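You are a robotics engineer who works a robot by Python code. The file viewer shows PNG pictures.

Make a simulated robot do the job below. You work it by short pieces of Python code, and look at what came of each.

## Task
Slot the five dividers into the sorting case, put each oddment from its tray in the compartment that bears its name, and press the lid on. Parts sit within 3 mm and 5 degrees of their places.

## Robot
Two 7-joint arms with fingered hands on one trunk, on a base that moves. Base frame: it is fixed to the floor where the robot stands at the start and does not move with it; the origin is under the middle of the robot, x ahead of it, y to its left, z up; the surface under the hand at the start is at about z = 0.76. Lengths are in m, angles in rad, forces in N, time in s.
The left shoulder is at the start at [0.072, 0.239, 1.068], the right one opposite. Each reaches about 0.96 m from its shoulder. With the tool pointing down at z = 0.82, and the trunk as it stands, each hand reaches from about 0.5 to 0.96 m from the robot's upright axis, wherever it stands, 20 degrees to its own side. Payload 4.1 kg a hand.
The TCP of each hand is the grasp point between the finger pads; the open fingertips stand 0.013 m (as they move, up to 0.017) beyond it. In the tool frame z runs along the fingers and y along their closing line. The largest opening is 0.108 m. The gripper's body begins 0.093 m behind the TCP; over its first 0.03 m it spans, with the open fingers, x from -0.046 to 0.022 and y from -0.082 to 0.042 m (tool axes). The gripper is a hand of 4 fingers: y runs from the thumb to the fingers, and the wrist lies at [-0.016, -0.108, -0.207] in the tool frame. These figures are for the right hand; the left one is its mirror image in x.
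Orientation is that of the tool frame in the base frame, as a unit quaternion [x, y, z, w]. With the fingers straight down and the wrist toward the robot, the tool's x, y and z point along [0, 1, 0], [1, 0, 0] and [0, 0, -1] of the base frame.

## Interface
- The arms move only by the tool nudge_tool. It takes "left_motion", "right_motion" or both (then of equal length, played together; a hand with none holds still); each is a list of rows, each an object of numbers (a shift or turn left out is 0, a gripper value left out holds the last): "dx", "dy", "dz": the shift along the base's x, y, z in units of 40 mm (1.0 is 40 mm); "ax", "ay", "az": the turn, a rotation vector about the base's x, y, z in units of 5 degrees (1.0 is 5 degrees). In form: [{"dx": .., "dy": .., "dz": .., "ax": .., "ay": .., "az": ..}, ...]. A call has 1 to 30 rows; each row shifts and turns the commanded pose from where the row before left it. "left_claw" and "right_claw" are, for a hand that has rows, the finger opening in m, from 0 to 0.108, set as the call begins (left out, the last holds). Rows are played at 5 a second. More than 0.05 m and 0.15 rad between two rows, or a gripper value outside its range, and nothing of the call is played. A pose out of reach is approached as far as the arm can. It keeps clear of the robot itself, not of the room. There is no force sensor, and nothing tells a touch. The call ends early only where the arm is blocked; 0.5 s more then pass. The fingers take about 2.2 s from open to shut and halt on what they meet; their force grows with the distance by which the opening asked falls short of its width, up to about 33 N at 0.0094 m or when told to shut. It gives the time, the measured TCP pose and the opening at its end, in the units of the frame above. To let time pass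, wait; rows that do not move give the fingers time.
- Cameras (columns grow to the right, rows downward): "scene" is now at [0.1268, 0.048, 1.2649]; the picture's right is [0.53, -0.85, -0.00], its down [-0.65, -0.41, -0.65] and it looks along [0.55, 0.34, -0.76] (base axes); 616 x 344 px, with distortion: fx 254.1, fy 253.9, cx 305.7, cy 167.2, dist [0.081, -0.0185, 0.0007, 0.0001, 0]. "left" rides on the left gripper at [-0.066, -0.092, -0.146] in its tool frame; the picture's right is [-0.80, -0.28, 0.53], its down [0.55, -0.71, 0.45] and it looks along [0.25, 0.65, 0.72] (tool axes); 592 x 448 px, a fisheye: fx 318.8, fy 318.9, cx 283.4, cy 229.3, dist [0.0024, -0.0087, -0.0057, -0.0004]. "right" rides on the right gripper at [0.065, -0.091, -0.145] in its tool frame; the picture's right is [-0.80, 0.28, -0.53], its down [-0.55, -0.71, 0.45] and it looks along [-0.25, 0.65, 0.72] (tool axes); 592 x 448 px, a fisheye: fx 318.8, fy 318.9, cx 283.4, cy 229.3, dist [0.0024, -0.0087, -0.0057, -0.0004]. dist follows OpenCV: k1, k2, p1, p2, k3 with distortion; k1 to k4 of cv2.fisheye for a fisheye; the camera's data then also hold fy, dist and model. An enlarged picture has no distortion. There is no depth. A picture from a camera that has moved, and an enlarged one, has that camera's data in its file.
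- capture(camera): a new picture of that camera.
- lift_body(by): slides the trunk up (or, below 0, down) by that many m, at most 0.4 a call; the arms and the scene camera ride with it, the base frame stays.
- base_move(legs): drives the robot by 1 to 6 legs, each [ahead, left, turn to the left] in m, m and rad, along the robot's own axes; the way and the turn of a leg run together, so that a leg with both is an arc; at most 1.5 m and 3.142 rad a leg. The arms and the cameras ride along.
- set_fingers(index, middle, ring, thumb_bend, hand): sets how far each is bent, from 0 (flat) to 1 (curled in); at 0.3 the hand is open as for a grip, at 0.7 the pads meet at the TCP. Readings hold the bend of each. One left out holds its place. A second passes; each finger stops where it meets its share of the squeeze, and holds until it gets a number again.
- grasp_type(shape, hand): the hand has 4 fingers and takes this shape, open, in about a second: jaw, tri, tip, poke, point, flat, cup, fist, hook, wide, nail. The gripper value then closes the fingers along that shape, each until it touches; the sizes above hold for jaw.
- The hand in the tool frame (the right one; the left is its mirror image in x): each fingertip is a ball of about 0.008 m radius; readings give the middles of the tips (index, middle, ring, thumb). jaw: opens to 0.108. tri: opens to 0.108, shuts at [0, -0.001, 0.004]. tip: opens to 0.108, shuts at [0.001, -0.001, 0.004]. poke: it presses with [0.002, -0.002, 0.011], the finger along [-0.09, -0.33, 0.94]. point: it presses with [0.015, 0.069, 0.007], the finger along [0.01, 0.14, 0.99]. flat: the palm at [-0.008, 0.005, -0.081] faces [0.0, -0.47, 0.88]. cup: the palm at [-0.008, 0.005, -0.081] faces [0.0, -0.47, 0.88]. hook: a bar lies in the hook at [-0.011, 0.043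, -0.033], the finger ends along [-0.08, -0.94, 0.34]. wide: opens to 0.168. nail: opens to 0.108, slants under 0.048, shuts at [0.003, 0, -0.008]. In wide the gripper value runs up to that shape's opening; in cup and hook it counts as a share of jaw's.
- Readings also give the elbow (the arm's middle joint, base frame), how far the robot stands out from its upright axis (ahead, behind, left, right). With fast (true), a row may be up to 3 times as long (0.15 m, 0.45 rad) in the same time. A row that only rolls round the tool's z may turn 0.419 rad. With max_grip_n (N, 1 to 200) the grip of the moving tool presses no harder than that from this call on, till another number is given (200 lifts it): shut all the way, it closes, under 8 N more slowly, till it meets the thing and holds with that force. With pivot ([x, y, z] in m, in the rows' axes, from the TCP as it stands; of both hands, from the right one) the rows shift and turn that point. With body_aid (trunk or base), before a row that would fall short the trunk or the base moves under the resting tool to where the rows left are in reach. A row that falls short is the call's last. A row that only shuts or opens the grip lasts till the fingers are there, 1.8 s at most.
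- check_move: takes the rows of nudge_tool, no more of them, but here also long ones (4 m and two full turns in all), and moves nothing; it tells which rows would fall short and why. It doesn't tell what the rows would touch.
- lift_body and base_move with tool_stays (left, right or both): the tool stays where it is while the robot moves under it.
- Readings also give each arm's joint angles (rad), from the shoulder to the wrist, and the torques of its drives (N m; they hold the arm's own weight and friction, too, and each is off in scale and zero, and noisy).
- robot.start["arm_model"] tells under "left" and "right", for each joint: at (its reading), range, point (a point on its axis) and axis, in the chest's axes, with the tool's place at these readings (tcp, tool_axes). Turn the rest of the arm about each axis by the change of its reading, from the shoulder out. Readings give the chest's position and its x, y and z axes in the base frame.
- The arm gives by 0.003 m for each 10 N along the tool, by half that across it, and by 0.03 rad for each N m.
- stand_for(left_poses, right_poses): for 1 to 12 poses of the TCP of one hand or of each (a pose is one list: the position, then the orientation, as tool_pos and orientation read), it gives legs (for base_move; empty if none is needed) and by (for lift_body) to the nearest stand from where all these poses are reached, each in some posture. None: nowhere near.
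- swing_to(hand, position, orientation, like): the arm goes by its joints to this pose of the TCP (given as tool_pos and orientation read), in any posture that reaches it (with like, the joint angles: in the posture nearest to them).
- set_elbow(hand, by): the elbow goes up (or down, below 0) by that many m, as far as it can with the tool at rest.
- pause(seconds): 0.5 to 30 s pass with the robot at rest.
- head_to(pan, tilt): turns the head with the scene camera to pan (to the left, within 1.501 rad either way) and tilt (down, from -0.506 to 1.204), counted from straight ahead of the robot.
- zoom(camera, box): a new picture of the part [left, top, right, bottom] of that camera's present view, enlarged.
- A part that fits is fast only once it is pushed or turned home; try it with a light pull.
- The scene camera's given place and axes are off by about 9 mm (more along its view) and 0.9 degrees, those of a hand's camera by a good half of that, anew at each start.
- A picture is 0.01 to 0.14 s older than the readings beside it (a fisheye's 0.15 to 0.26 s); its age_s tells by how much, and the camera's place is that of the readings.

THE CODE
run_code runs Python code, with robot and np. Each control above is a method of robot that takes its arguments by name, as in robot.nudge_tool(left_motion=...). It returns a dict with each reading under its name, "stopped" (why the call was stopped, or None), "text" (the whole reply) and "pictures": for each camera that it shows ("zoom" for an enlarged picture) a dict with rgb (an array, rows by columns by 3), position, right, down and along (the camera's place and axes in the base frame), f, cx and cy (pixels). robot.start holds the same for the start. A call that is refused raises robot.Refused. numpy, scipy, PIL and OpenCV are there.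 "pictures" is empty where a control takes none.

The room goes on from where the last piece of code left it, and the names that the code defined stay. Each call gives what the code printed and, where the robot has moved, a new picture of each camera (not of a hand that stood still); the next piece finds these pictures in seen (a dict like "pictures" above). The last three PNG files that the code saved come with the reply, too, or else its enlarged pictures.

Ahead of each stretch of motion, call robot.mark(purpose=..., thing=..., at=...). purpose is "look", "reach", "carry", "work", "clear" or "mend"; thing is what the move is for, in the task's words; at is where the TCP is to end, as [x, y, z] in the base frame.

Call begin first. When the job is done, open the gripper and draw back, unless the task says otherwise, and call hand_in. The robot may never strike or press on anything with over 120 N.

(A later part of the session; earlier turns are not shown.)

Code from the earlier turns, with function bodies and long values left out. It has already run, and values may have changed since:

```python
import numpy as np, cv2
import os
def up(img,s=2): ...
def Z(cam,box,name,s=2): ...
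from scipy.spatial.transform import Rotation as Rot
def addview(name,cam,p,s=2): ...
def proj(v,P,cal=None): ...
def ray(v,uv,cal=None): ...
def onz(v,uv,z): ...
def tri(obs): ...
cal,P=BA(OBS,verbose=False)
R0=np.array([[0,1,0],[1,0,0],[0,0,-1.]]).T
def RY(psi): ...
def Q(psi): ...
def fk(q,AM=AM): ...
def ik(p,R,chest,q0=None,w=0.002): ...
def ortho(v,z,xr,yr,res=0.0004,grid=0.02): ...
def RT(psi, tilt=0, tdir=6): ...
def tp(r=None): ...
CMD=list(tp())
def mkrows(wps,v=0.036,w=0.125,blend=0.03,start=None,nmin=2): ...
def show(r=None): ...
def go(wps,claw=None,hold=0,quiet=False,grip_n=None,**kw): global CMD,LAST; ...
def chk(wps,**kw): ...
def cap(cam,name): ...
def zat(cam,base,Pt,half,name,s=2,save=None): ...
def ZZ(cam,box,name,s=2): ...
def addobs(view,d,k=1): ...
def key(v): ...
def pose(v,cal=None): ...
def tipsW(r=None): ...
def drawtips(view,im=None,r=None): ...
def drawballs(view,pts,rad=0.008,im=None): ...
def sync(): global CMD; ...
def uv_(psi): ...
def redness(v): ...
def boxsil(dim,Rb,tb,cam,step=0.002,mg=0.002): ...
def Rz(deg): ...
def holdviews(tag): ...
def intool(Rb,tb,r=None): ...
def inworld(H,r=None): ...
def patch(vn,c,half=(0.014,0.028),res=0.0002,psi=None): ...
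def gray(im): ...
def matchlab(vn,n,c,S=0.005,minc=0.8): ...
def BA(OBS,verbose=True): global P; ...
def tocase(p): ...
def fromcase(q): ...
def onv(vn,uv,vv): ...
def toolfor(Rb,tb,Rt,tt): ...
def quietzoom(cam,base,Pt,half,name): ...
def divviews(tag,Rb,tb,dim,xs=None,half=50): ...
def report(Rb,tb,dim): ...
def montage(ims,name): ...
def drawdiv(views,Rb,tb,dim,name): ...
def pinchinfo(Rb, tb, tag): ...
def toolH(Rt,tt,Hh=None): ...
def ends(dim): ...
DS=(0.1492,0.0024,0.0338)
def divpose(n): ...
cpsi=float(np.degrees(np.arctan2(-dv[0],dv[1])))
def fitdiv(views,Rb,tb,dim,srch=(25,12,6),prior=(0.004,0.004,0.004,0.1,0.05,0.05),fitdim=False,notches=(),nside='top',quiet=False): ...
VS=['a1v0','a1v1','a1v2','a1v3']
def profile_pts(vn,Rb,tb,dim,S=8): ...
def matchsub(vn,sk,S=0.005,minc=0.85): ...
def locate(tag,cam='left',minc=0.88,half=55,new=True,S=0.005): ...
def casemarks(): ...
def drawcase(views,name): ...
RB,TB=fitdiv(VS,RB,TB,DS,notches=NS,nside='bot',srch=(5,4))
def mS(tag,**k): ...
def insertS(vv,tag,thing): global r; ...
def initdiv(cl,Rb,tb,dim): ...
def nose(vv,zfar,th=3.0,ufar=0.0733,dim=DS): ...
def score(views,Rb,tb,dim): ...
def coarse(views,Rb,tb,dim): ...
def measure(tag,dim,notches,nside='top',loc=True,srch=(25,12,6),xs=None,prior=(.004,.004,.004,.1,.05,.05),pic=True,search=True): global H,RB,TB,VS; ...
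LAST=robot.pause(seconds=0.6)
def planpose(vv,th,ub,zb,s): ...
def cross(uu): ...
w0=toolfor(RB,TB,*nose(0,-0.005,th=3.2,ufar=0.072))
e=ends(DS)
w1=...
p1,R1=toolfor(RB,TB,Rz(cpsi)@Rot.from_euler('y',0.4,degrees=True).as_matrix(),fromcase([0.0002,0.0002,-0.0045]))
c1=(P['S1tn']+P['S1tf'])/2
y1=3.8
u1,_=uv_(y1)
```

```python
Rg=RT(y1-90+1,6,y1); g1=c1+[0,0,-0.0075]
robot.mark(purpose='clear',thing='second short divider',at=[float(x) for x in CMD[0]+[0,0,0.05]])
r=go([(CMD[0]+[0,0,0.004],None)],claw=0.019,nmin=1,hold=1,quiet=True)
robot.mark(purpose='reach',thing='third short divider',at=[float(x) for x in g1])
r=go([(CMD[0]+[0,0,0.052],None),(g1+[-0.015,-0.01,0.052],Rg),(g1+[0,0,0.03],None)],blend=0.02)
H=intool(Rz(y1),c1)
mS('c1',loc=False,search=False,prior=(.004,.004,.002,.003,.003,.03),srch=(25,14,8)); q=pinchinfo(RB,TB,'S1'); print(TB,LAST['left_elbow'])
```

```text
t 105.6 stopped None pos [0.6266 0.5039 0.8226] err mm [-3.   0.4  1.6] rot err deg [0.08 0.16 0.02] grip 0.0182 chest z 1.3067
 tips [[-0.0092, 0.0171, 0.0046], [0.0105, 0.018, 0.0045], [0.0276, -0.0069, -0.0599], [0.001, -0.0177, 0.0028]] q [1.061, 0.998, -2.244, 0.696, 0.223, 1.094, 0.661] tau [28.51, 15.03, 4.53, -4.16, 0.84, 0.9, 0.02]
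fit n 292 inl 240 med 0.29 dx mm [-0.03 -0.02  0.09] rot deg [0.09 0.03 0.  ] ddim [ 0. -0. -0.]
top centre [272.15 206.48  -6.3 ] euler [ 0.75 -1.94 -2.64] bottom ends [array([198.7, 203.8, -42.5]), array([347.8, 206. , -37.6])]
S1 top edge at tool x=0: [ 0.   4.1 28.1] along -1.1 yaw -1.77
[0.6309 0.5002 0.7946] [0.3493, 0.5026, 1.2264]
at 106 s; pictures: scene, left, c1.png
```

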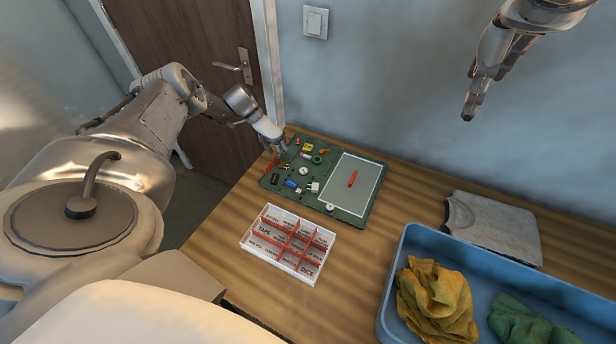

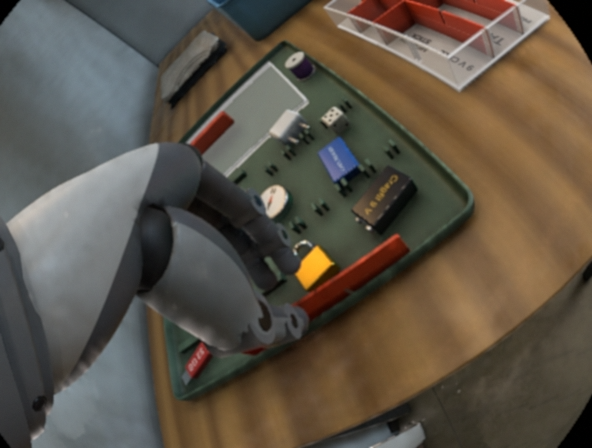

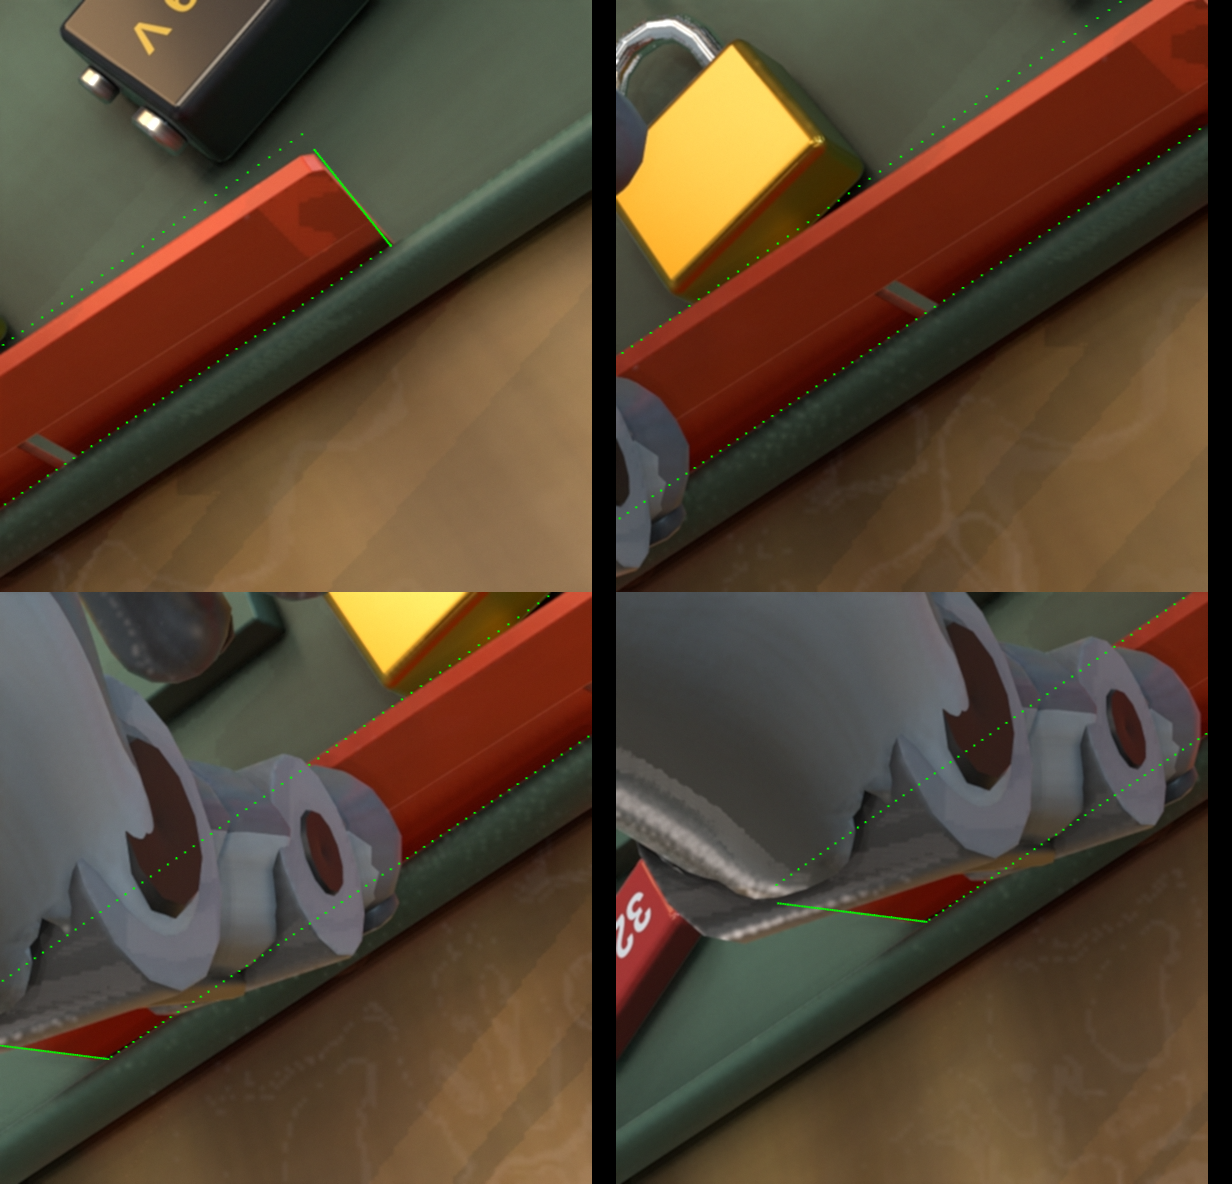

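```python
_boxsil=boxsil
def boxsil_top(*a,**k):
    pts,dirs,cen=_boxsil(*a,**k); keep=pts[:,2]>-0.031; return pts[keep],dirs[keep],cen
boxsil=boxsil_top
RB,TB=fitdiv(VS,Rz(y1),c1,DS,prior=(.004,.004,.0001,.0003,.0003,.03),srch=(25,14,8,5))
boxsil=_boxsil
print(TB,Rot.from_matrix(RB).as_euler('zyx',degrees=True)); q=pinchinfo(RB,TB,'S1'); drawdiv(VS,RB,TB,DS,'t.png')
for n,q_ in {'cell':[0.555,0.456,0.78],'pad':[0.625,0.472,0.776],'card':[0.571,0.391,0.775],'mem':[0.775,0.5,0.772],'dice':P['dice'],'plug':[0.599,0.306,0.78],'comp':P['compass'],'spool':P['spool']}.items(): quietzoom('left','c1',np.array(q_),45,'c1'+n)
```

```text
fit n 203 inl 186 med 0.25 dx mm [ 1.02 -0.31  1.62] rot deg [ 0.   -0.   -0.07] ddim [ 0.  0. -0.]
[0.6306 0.5032 0.8001] [ 3.7316 -0.0006  0.0001]
S1 top edge at tool x=0: [ 0.   1.  22.6] along -1.7 yaw 1.09
at 106 s; pictures: t.png
```

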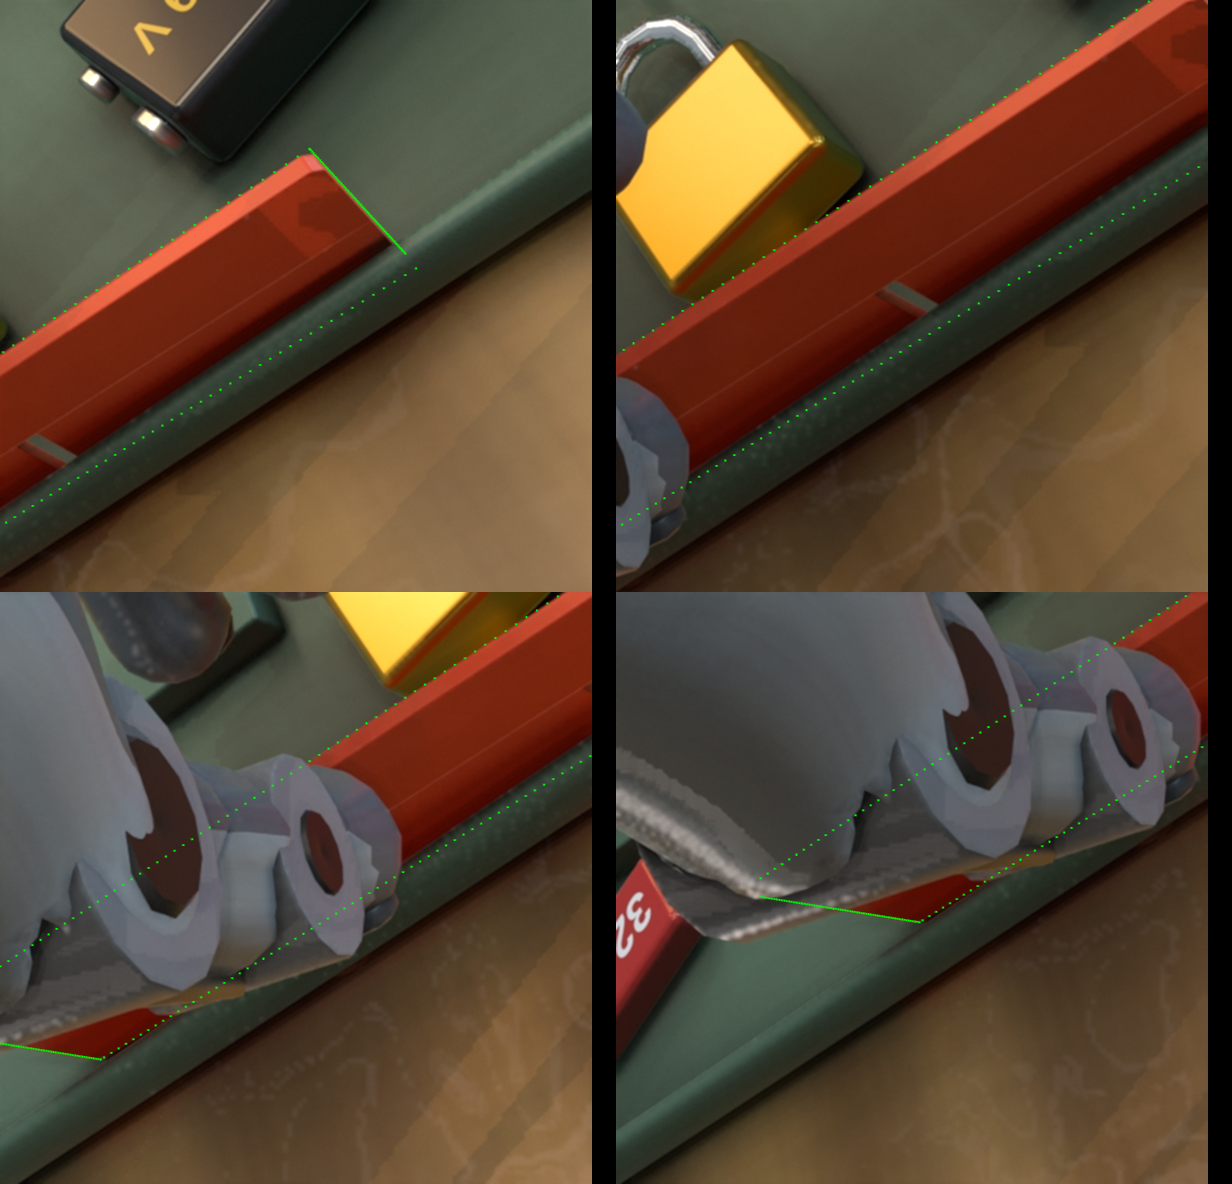

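```python
ty=CMD[1][:,1]; p,R=tp(); off=TB-p
g=CMD[0]+(off@u1)*u1+0.0022*ty+[0,0,-0.0305]; print(g-CMD[0])
r=go([(g+[0,0,.022],None),(g,None)],v=0.01,blend=0.003,quiet=True)
r=go([],claw=0.0,hold=4,grip_n=11)
H=intool(RB,TB); boxsil=boxsil_top
mS('c2',loc=False,srch=(25,14,8),prior=(.002,.003,.001,.1,.02,.05)); q=pinchinfo(RB,TB,'S1'); boxsil=_boxsil
```

```text
[ 0.0042 -0.0019 -0.0305]
t 109.8 stopped None pos [0.6303 0.5002 0.7913] err mm [-3.5 -1.3  0.8] rot err deg [0.07 0.04 0.14] grip 0.0 chest z 1.3065
 tips [[-0.0095, 0.0058, 0.0038], [0.0087, 0.0065, 0.0041], [0.026, -0.0056, -0.0706], [-0.0007, -0.0077, 0.0029]] q [0.946, 0.895, -2.145, 0.475, 0.183, 1.175, 0.681] tau [28.34, 15.38, 3.65, -4.75, 1.03, 0.85, 0.05]
fit n 218 inl 193 med 0.24 dx mm [ 0.   -0.01 -0.02] rot deg [0.04 0.   0.  ] ddim [-0. -0. -0.]
top centre [273.38 206.89  -2.43] euler [ 0.41 -0.32  4.22] bottom ends [array([199. , 208.9, -36.6]), array([348.2, 209.9, -35.7])]
S1 top edge at tool x=0: [ 0.  -0.3 -7.2] along -2.6 yaw -1.2
at 110 s; pictures: scene, left, c2.png
```

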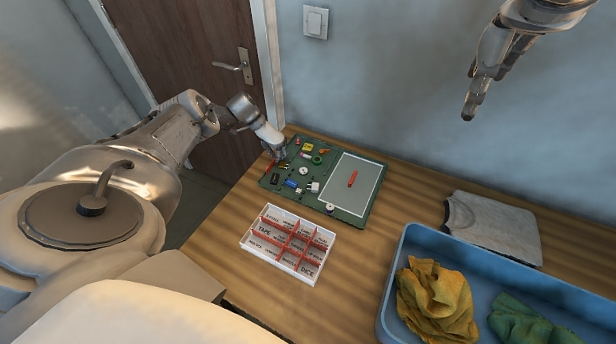

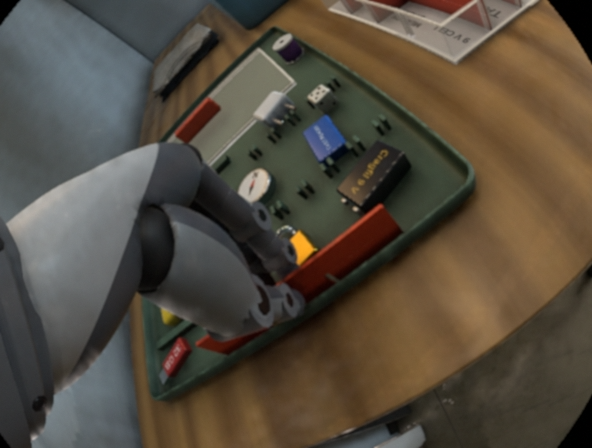

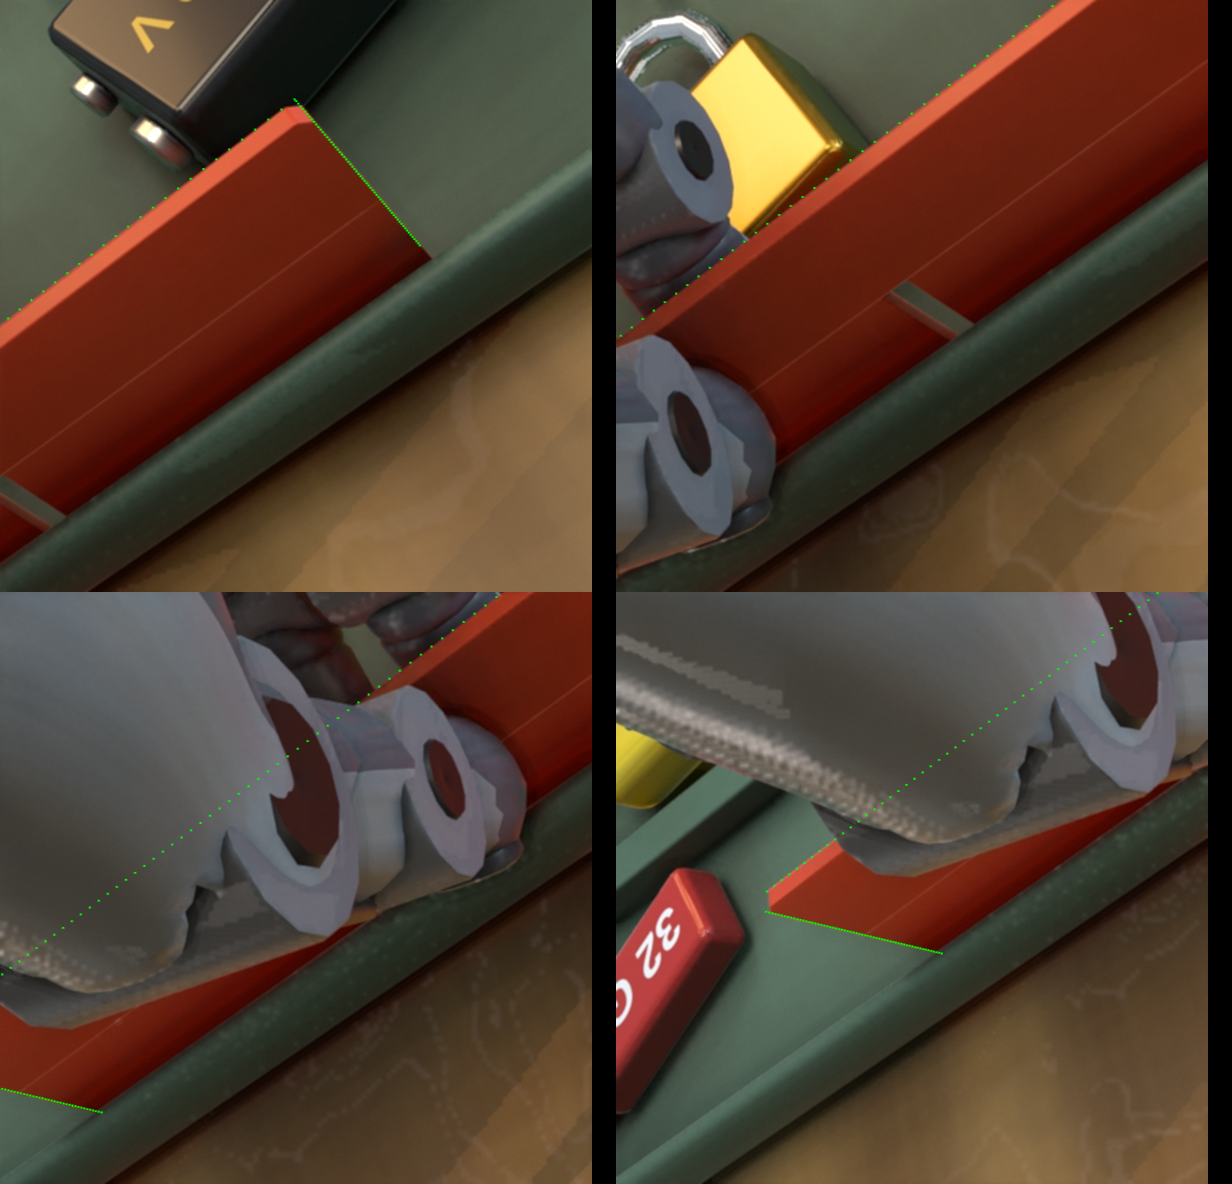

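```python
pT,RTt=toolH(*nose(0.0605,0.006,th=2.5,ufar=0.074)); RTt=Rz(-0.3)@RTt; print(pT,Rot.from_matrix(RTt@R0.T).as_euler('zyx',degrees=True))
wp=[(CMD[0]+[0,-0.001,0.06],None),(pT+[0.015,0.008,0.012],RTt),(pT,None)]
chk(wp+[(pT-[0,0,.048],None)])
robot.mark(purpose='carry',thing='third short divider',at=[float(pT[0]),float(pT[1]),0.792])
r=go(wp,v=0.028,blend=0.016)
mS('c3'); q=pinchinfo(RB,TB,'S1')
```

```text
[0.3736 0.3267 0.8369] [-85.5683  -3.5193  -4.0386]
14 every row is in reach
left fingertips at the last pose, as now bent (base frame): [[0.362, 0.32, 0.786], [0.381, 0.321, 0.787], [0.393, 0.34, 0.861], [0.37, 0.334, 0.786]]
t 114.3 stopped None pos [0.3718 0.3263 0.8381] err mm [-1.8 -0.4  1.2] rot err deg [-0.08  0.05  0.37] grip 0.0 chest z 1.308
 tips [[-0.0095, 0.0058, 0.0038], [0.0087, 0.0065, 0.0041], [0.0274, -0.004, -0.0711], [-0.0007, -0.0077, 0.0029]] q [0.88, 1.475, -1.974, 1.977, -0.129, 0.267, 0.66] tau [15.14, 13.78, 6.62, 3.12, -0.22, 0.92, 0.04]
patches {'Tmem': 1, 'Ttape': 3, 'Ttm': 2, 'Tthread': 1, 'Tpad': 3, 'Tcomp': 2} nui [-1.91 -1.51 -1.68 -0.76  3.81  4.65] medres 0.4
fit n 315 inl 293 med 0.24 dx mm [0.   0.01 0.01] rot deg [ 0.01  0.01 -0.01] ddim [-0.  0.  0.]
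top centre [-3.06 59.07 44.72] euler [-0.01  3.24  0.25] bottom ends [array([-79.4,  59.2,  15.2]), array([69.5, 59.2,  6.8])]
S1 top edge at tool x=0: [ 0.   0.9 -7.5] along -0.4 yaw -1.19
at 114 s; pictures: scene, left, c3.png
```

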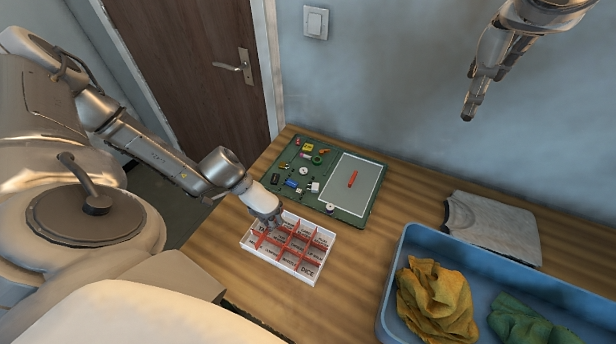

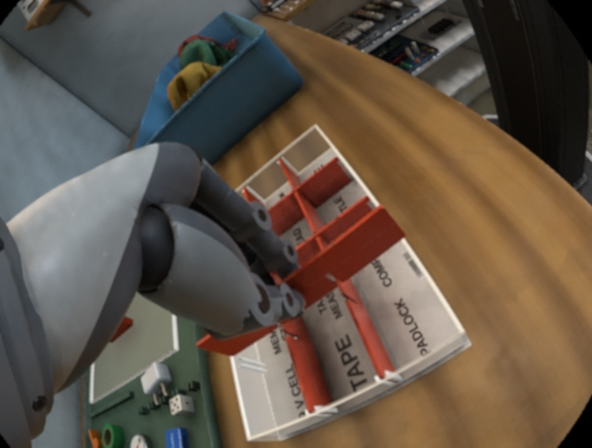

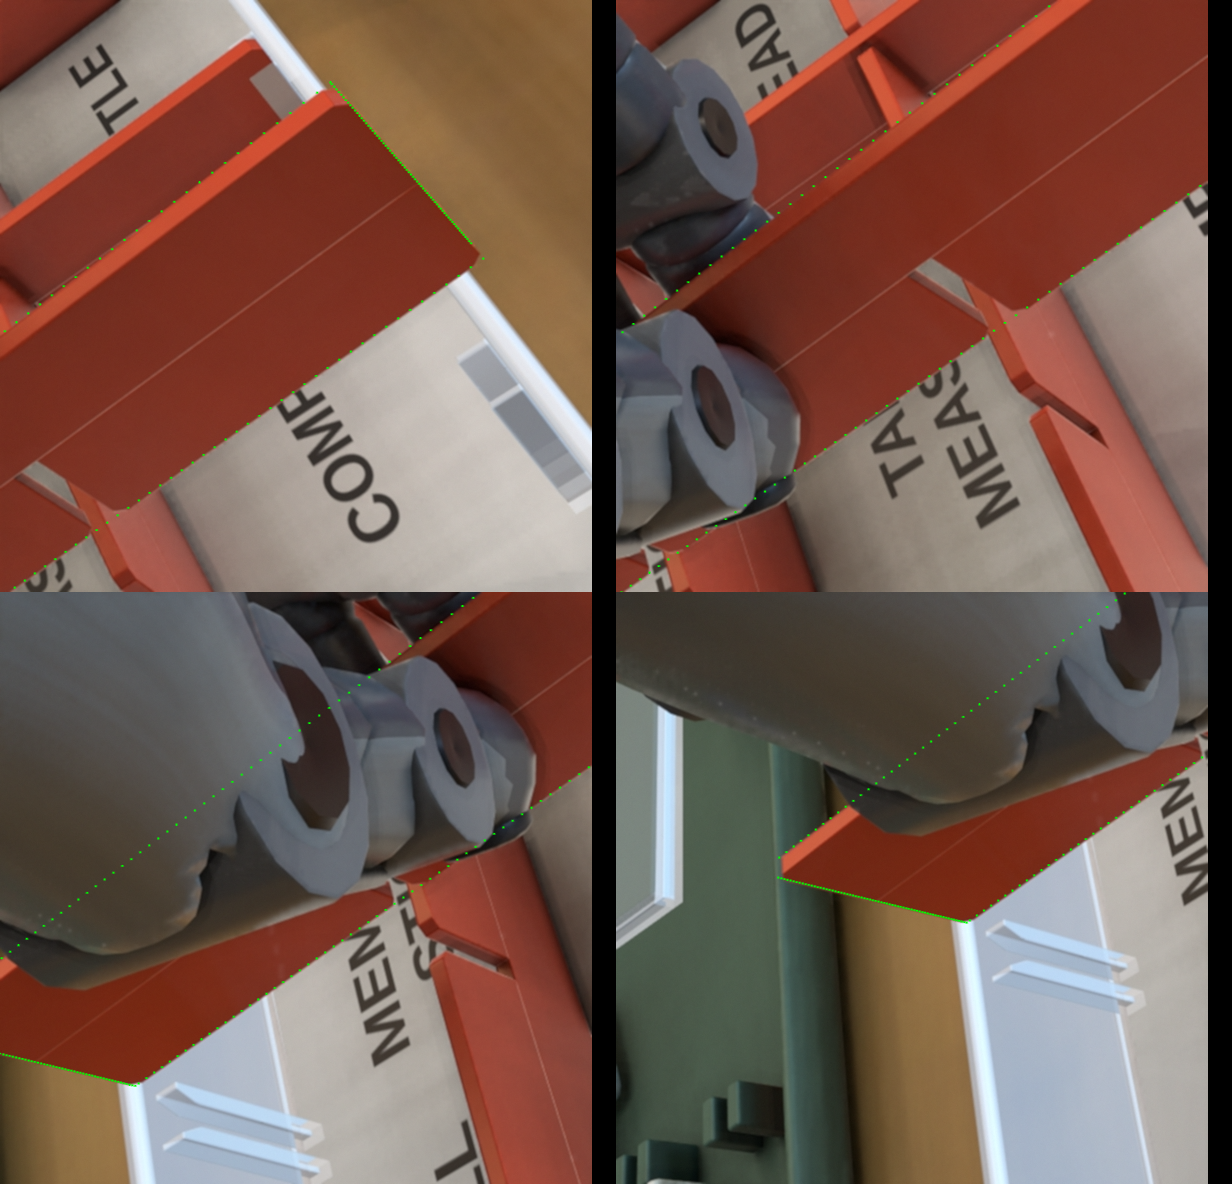

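```python
w0=toolfor(RB,TB,*nose(0.06,0.003,th=2.8,ufar=0.073)); w1=toolfor(RB,TB,*nose(0.06,-0.003,th=2.8,ufar=0.073))
r=go([w0,w1],v=0.004,w=0.03,blend=0.001)
mS('c4',pic=False); drawcase(VS,'t.png')
```

```text
t 115.8 stopped None pos [0.3756 0.3282 0.8277] err mm [-1.1  0.3  1.1] rot err deg [-0.07 -0.2   0.15] grip 0.0 chest z 1.308
 tips [[-0.0095, 0.0058, 0.0038], [0.0087, 0.0065, 0.0041], [0.0274, -0.004, -0.0711], [-0.0007, -0.0077, 0.0029]] q [0.833, 1.457, -1.934, 1.951, -0.11, 0.269, 0.623] tau [16.1, 14.63, 6.8, 2.99, -0.31, 1.0, 0.17]
patches {'Tmem': 1, 'Ttape': 3, 'Ttm': 2, 'Tthread': 1, 'Tpad': 3, 'Tcomp': 1} nui [ 0.02 -2.6  -0.83 -0.86  2.74  5.28] medres 0.3
fit n 313 inl 296 med 0.25 dx mm [-0.   -0.02 -0.02] rot deg [-0.   -0.01  0.01] ddim [-0.  0.  0.]
top centre [-0.09 60.3  33.68] euler [0.04 2.51 0.27] bottom ends [array([-76.1,  60.4,   3.2]), array([73. , 60.5, -3.4])]
at 116 s; pictures: scene, left, t.png
```

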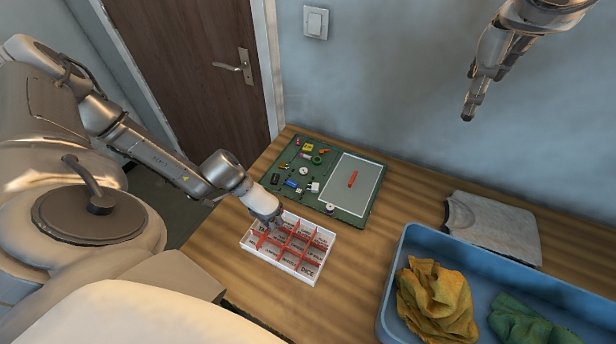

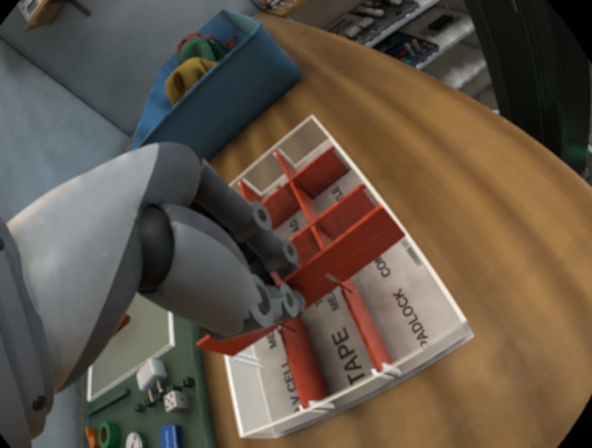

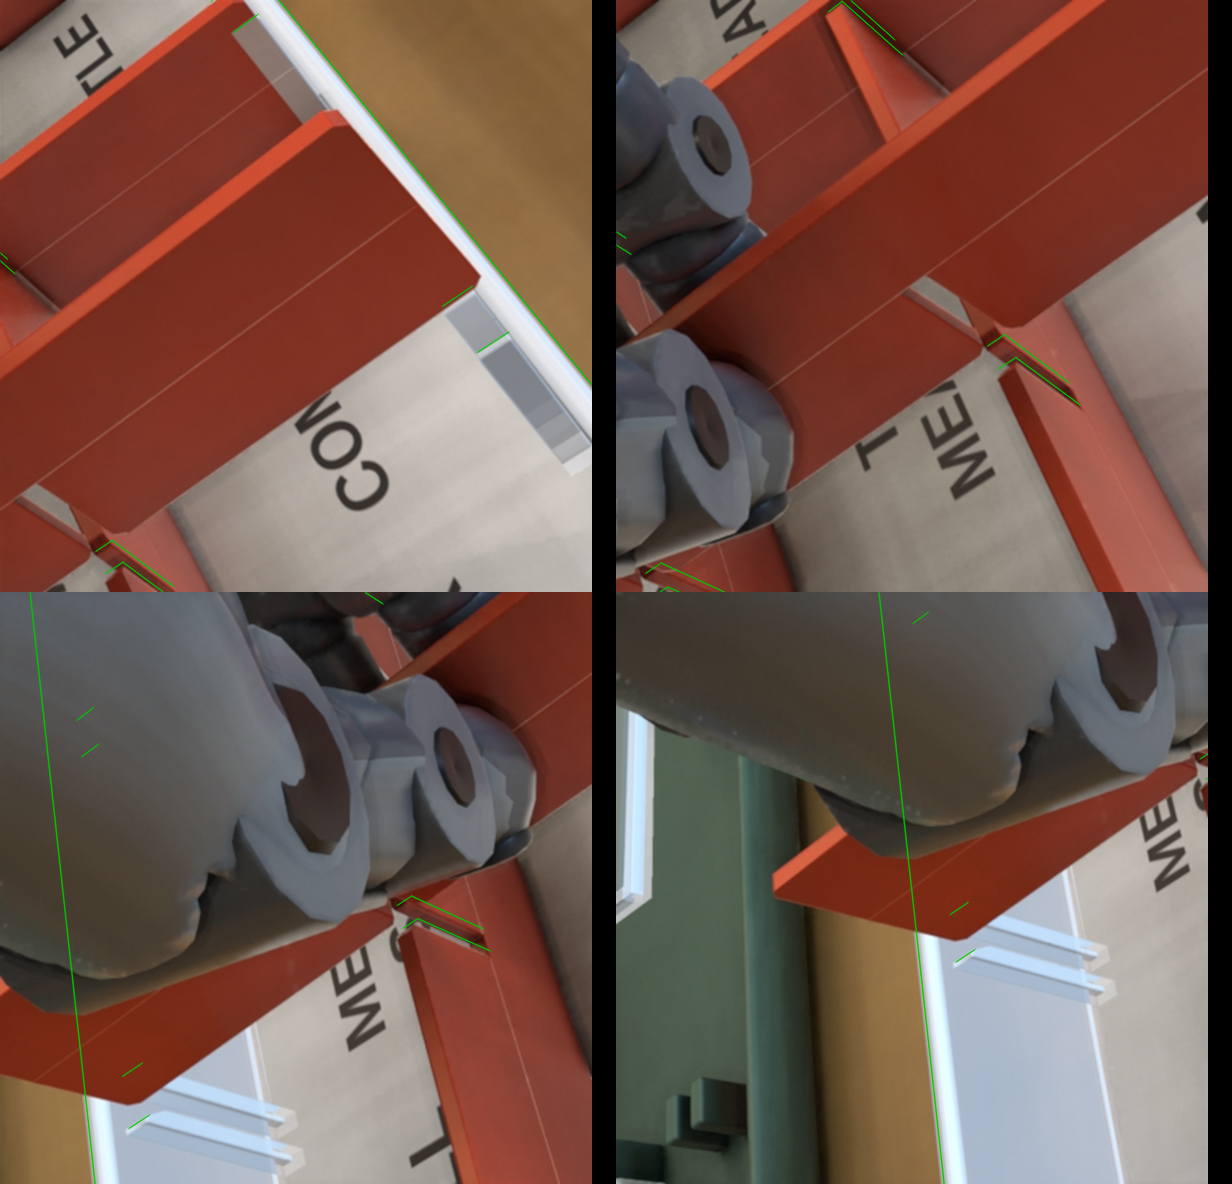

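```python
w1=toolfor(RB,TB,*nose(0.0602,-0.0055,th=2.5,ufar=0.0743)); w2=toolfor(RB,TB,*nose(0.0602,-0.0135,th=0.7,ufar=0.0744))
r=go([w1,w2],v=0.0035,w=0.015,blend=0.001)
mS('c5'); e=ends(DS)
if all(x[2]<-8.5 and abs(x[1]-60)<1.8 for x in e):
    os.remove('c5.png')
    p1,R1=toolfor(RB,TB,Rz(cpsi)@Rot.from_euler('y',0.3,degrees=True).as_matrix(),fromcase([0.0002,0.0602,-0.0045]))
    robot.mark(purpose='work',thing='third short divider',at=[float(x) for x in p1])
    r=go([(p1,R1)],v=0.005)
    mS('c6',search=False)
```

```text
t 117.5 stopped None pos [0.3754 0.3274 0.8154] err mm [-1.9 -0.5  1.2] rot err deg [-0.17  0.03  0.48] grip 0.0 chest z 1.308
 tips [[-0.0095, 0.0058, 0.0038], [0.0093, 0.0061, 0.0053], [0.0274, -0.004, -0.0711], [-0.0007, -0.0077, 0.0029]] q [0.752, 1.44, -1.862, 1.936, -0.087, 0.251, 0.562] tau [15.01, 14.79, 5.7, 2.7, -0.23, 1.08, 0.01]
patches {'Ttape': 3, 'Tthread': 1, 'Tpad': 3, 'Tcomp': 1} nui [-0.29 -1.09 -0.56  0.15  2.63  3.13] medres 0.1
fit n 329 inl 304 med 0.24 dx mm [ 0.   -0.01 -0.01] rot deg [ 0. -0.  0.] ddim [-0.  0.  0.]
top centre [ 2.07 59.15 20.31] euler [ 0.14 10.32  0.62] bottom ends [array([-77.4,  59.2,   0.4]), array([ 69.4,  59.8, -26.3])]
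at 118 s; pictures: scene, left, c5.png
```

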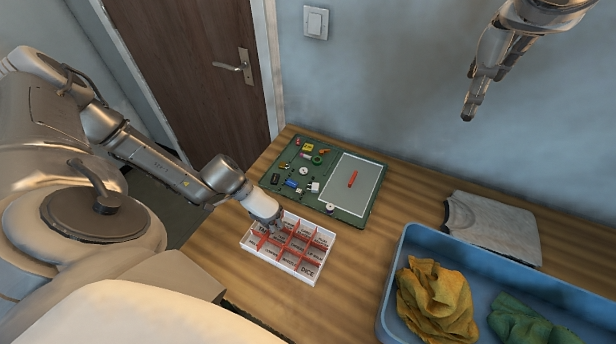

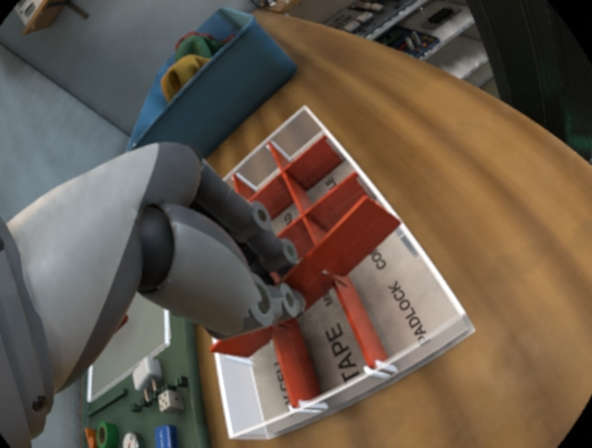

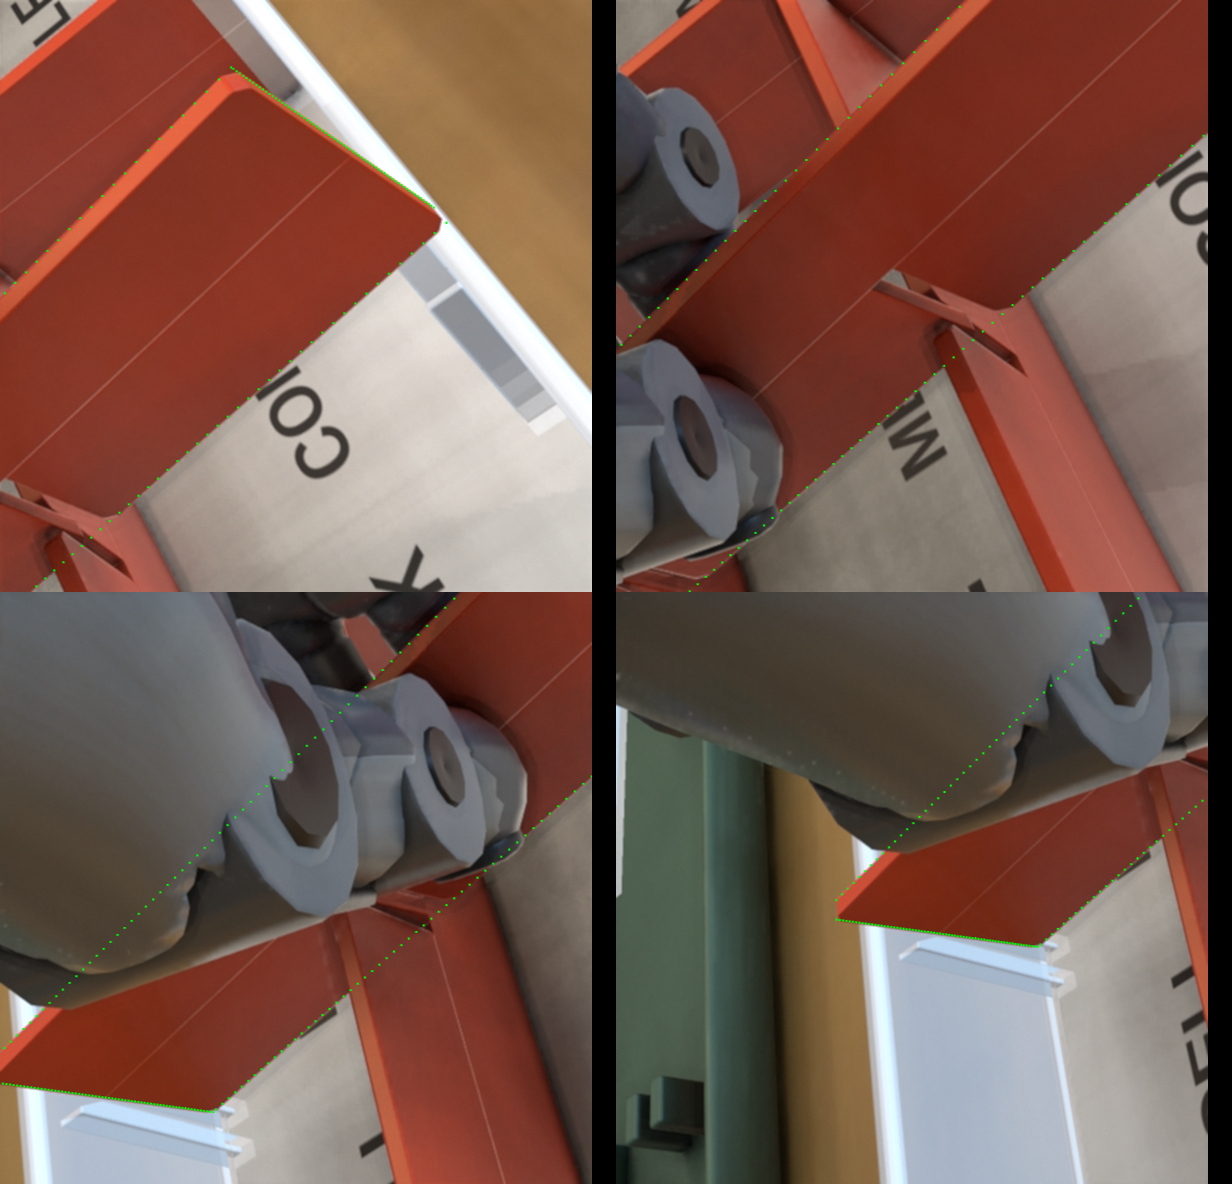

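```python
robot.mark(purpose='mend',thing='third short divider',at=[0.377,0.328,0.826])
w0=toolfor(RB,TB,*nose(0.0600,-0.0075,th=3.2,ufar=0.0735)); w1=toolfor(RB,TB,*nose(0.0600,-0.0075,th=3.2,ufar=0.0752))
chk([w0,w1,(w1[0]-[0,0,.03],None)])
r=go([w0,w1],v=0.004,w=0.035,blend=0.0005)
mS('c7')
```

```text
3 every row is in reach
left fingertips at the last pose, as now bent (base frame): [[0.368, 0.321, 0.79], [0.387, 0.323, 0.794], [0.386, 0.34, 0.87], [0.376, 0.336, 0.792]]
t 119.2 stopped None pos [0.376  0.3286 0.8255] err mm [-2.6 -0.2  1.1] rot err deg [-0.09  0.13  0.15] grip 0.0 chest z 1.308
 tips [[-0.0095, 0.0058, 0.0038], [0.0106, 0.0061, 0.0035], [0.0274, -0.004, -0.0711], [-0.0007, -0.0077, 0.0029]] q [0.555, 1.484, -1.651, 2.007, -0.066, 0.182, 0.405] tau [14.08, 16.61, 7.37, 3.06, -0.26, 0.83, 0.01]
patches {'Ttape': 3, 'Ttm': 1, 'Tthread': 1, 'Tpad': 3, 'Tcomp': 1} nui [-0.11 -2.03 -1.79  1.95  2.51  2.22] medres 0.2
fit n 297 inl 273 med 0.25 dx mm [ 0.   -0.01 -0.01] rot deg [-0.01 -0.    0.  ] ddim [-0.  0.  0.]
top centre [ 0.9  60.73 31.47] euler [ 0.24 -0.01 -0.45] bottom ends [array([-73.7,  60.1,  -2.3]), array([75.5, 60.8, -2.3])]
at 119 s; pictures: scene, left, c7.png
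```

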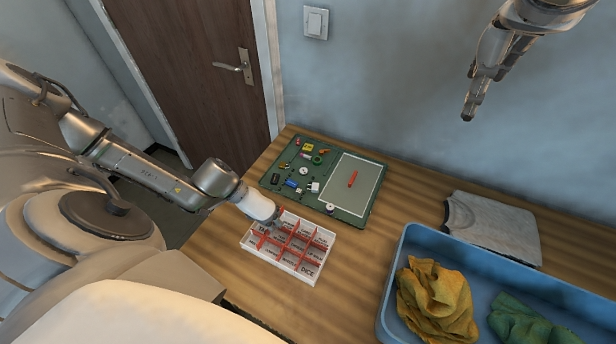

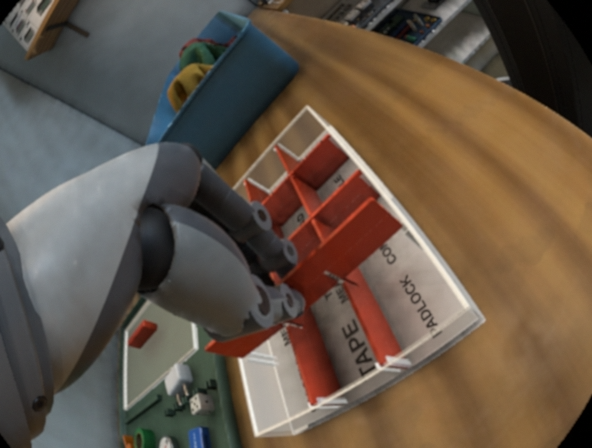

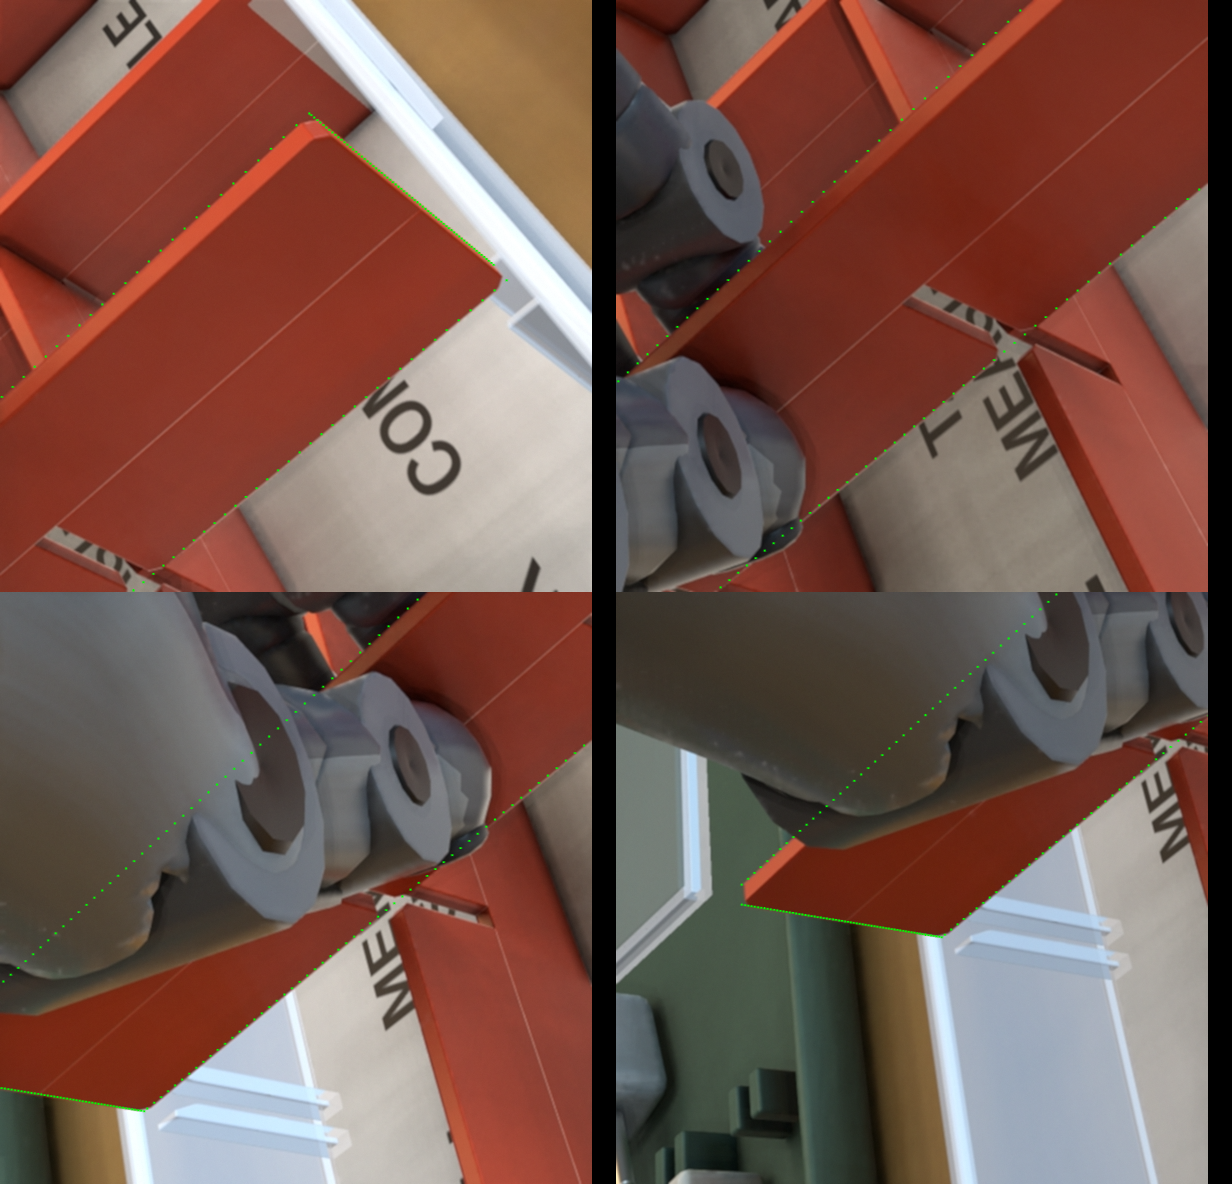

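```python
w1=toolfor(RB,TB,*nose(0.0602,-0.004,th=0.2,ufar=0.0749)); w2=toolfor(RB,TB,*nose(0.0602,-0.013,th=0.2,ufar=0.0747))
r=go([w1,w2],v=0.0035,w=0.015,blend=0.001)
mS('c8'); e=ends(DS)
if all(x[2]<-8.5 and abs(x[1]-60)<1.8 for x in e):
    os.remove('c8.png')
    p1,R1=toolfor(RB,TB,Rz(cpsi)@Rot.from_euler('y',0.2,degrees=True).as_matrix(),fromcase([0.0003,0.0602,-0.0045]))
    robot.mark(purpose='work',thing='third short divider',at=[float(x) for x in p1])
    r=go([(p1,R1)],v=0.005)
    mS('c9',search=False)
```

```text
t 120.9 stopped None pos [0.3765 0.3289 0.8149] err mm [-1.5  0.7  0.9] rot err deg [ 0.19 -0.21  0.36] grip 0.0 chest z 1.308
 tips [[-0.0095, 0.0058, 0.0038], [0.0093, 0.0054, 0.0045], [0.0274, -0.004, -0.0711], [-0.0007, -0.0077, 0.0029]] q [0.539, 1.463, -1.644, 1.99, -0.068, 0.166, 0.394] tau [12.49, 16.88, 6.57, 3.77, -0.33, 0.96, 0.0]
patches {'Ttape': 3, 'Tpad': 3} nui [-0.71 -1.11 -0.39  0.11  0.9   6.98] medres 0.2
fit n 326 inl 296 med 0.26 dx mm [ 0.   -0.01 -0.02] rot deg [-0.   -0.01  0.01] ddim [-0.  0.  0.]
top centre [ 0.28 60.34 20.83] euler [-0.29 -1.01 -0.24] bottom ends [array([-73.7,  60.6, -14.3]), array([ 75.5,  59.8, -11.6])]
t 123.0 stopped None pos [0.376  0.3271 0.7922] err mm [-1.9 -1.   3.6] rot err deg [-0.31 -0.18  0.1 ] grip 0.0 chest z 1.3083
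 tips [[-0.0095, 0.0058, 0.0038], [0.0093, 0.0054, 0.0045], [0.0274, -0.004, -0.0711], [-0.0007, -0.0077, 0.0029]] q [0.534, 1.41, -1.656, 1.92, -0.058, 0.19, 0.393] tau [11.22, 16.2, 3.51, 2.52, -0.34, 0.73, 0.16]
patches {'Ttape': 2, 'Tpad': 2, 'Tcomp': 1} nui [-1.55 -1.1  -0.13  0.34  4.62  7.19] medres 0.3
fit n 249 inl 224 med 0.25 dx mm [-0.   -0.   -0.01] rot deg [-0.  0.  0.] ddim [-0.  0.  0.]
top centre [ 0.71 59.05 -3.26] euler [-0.59  0.75  0.59] bottom ends [array([-74.3,  60.2, -36.1]), array([ 74.9,  58.6, -38. ])]
at 123 s; pictures: scene, left, c9.png
```

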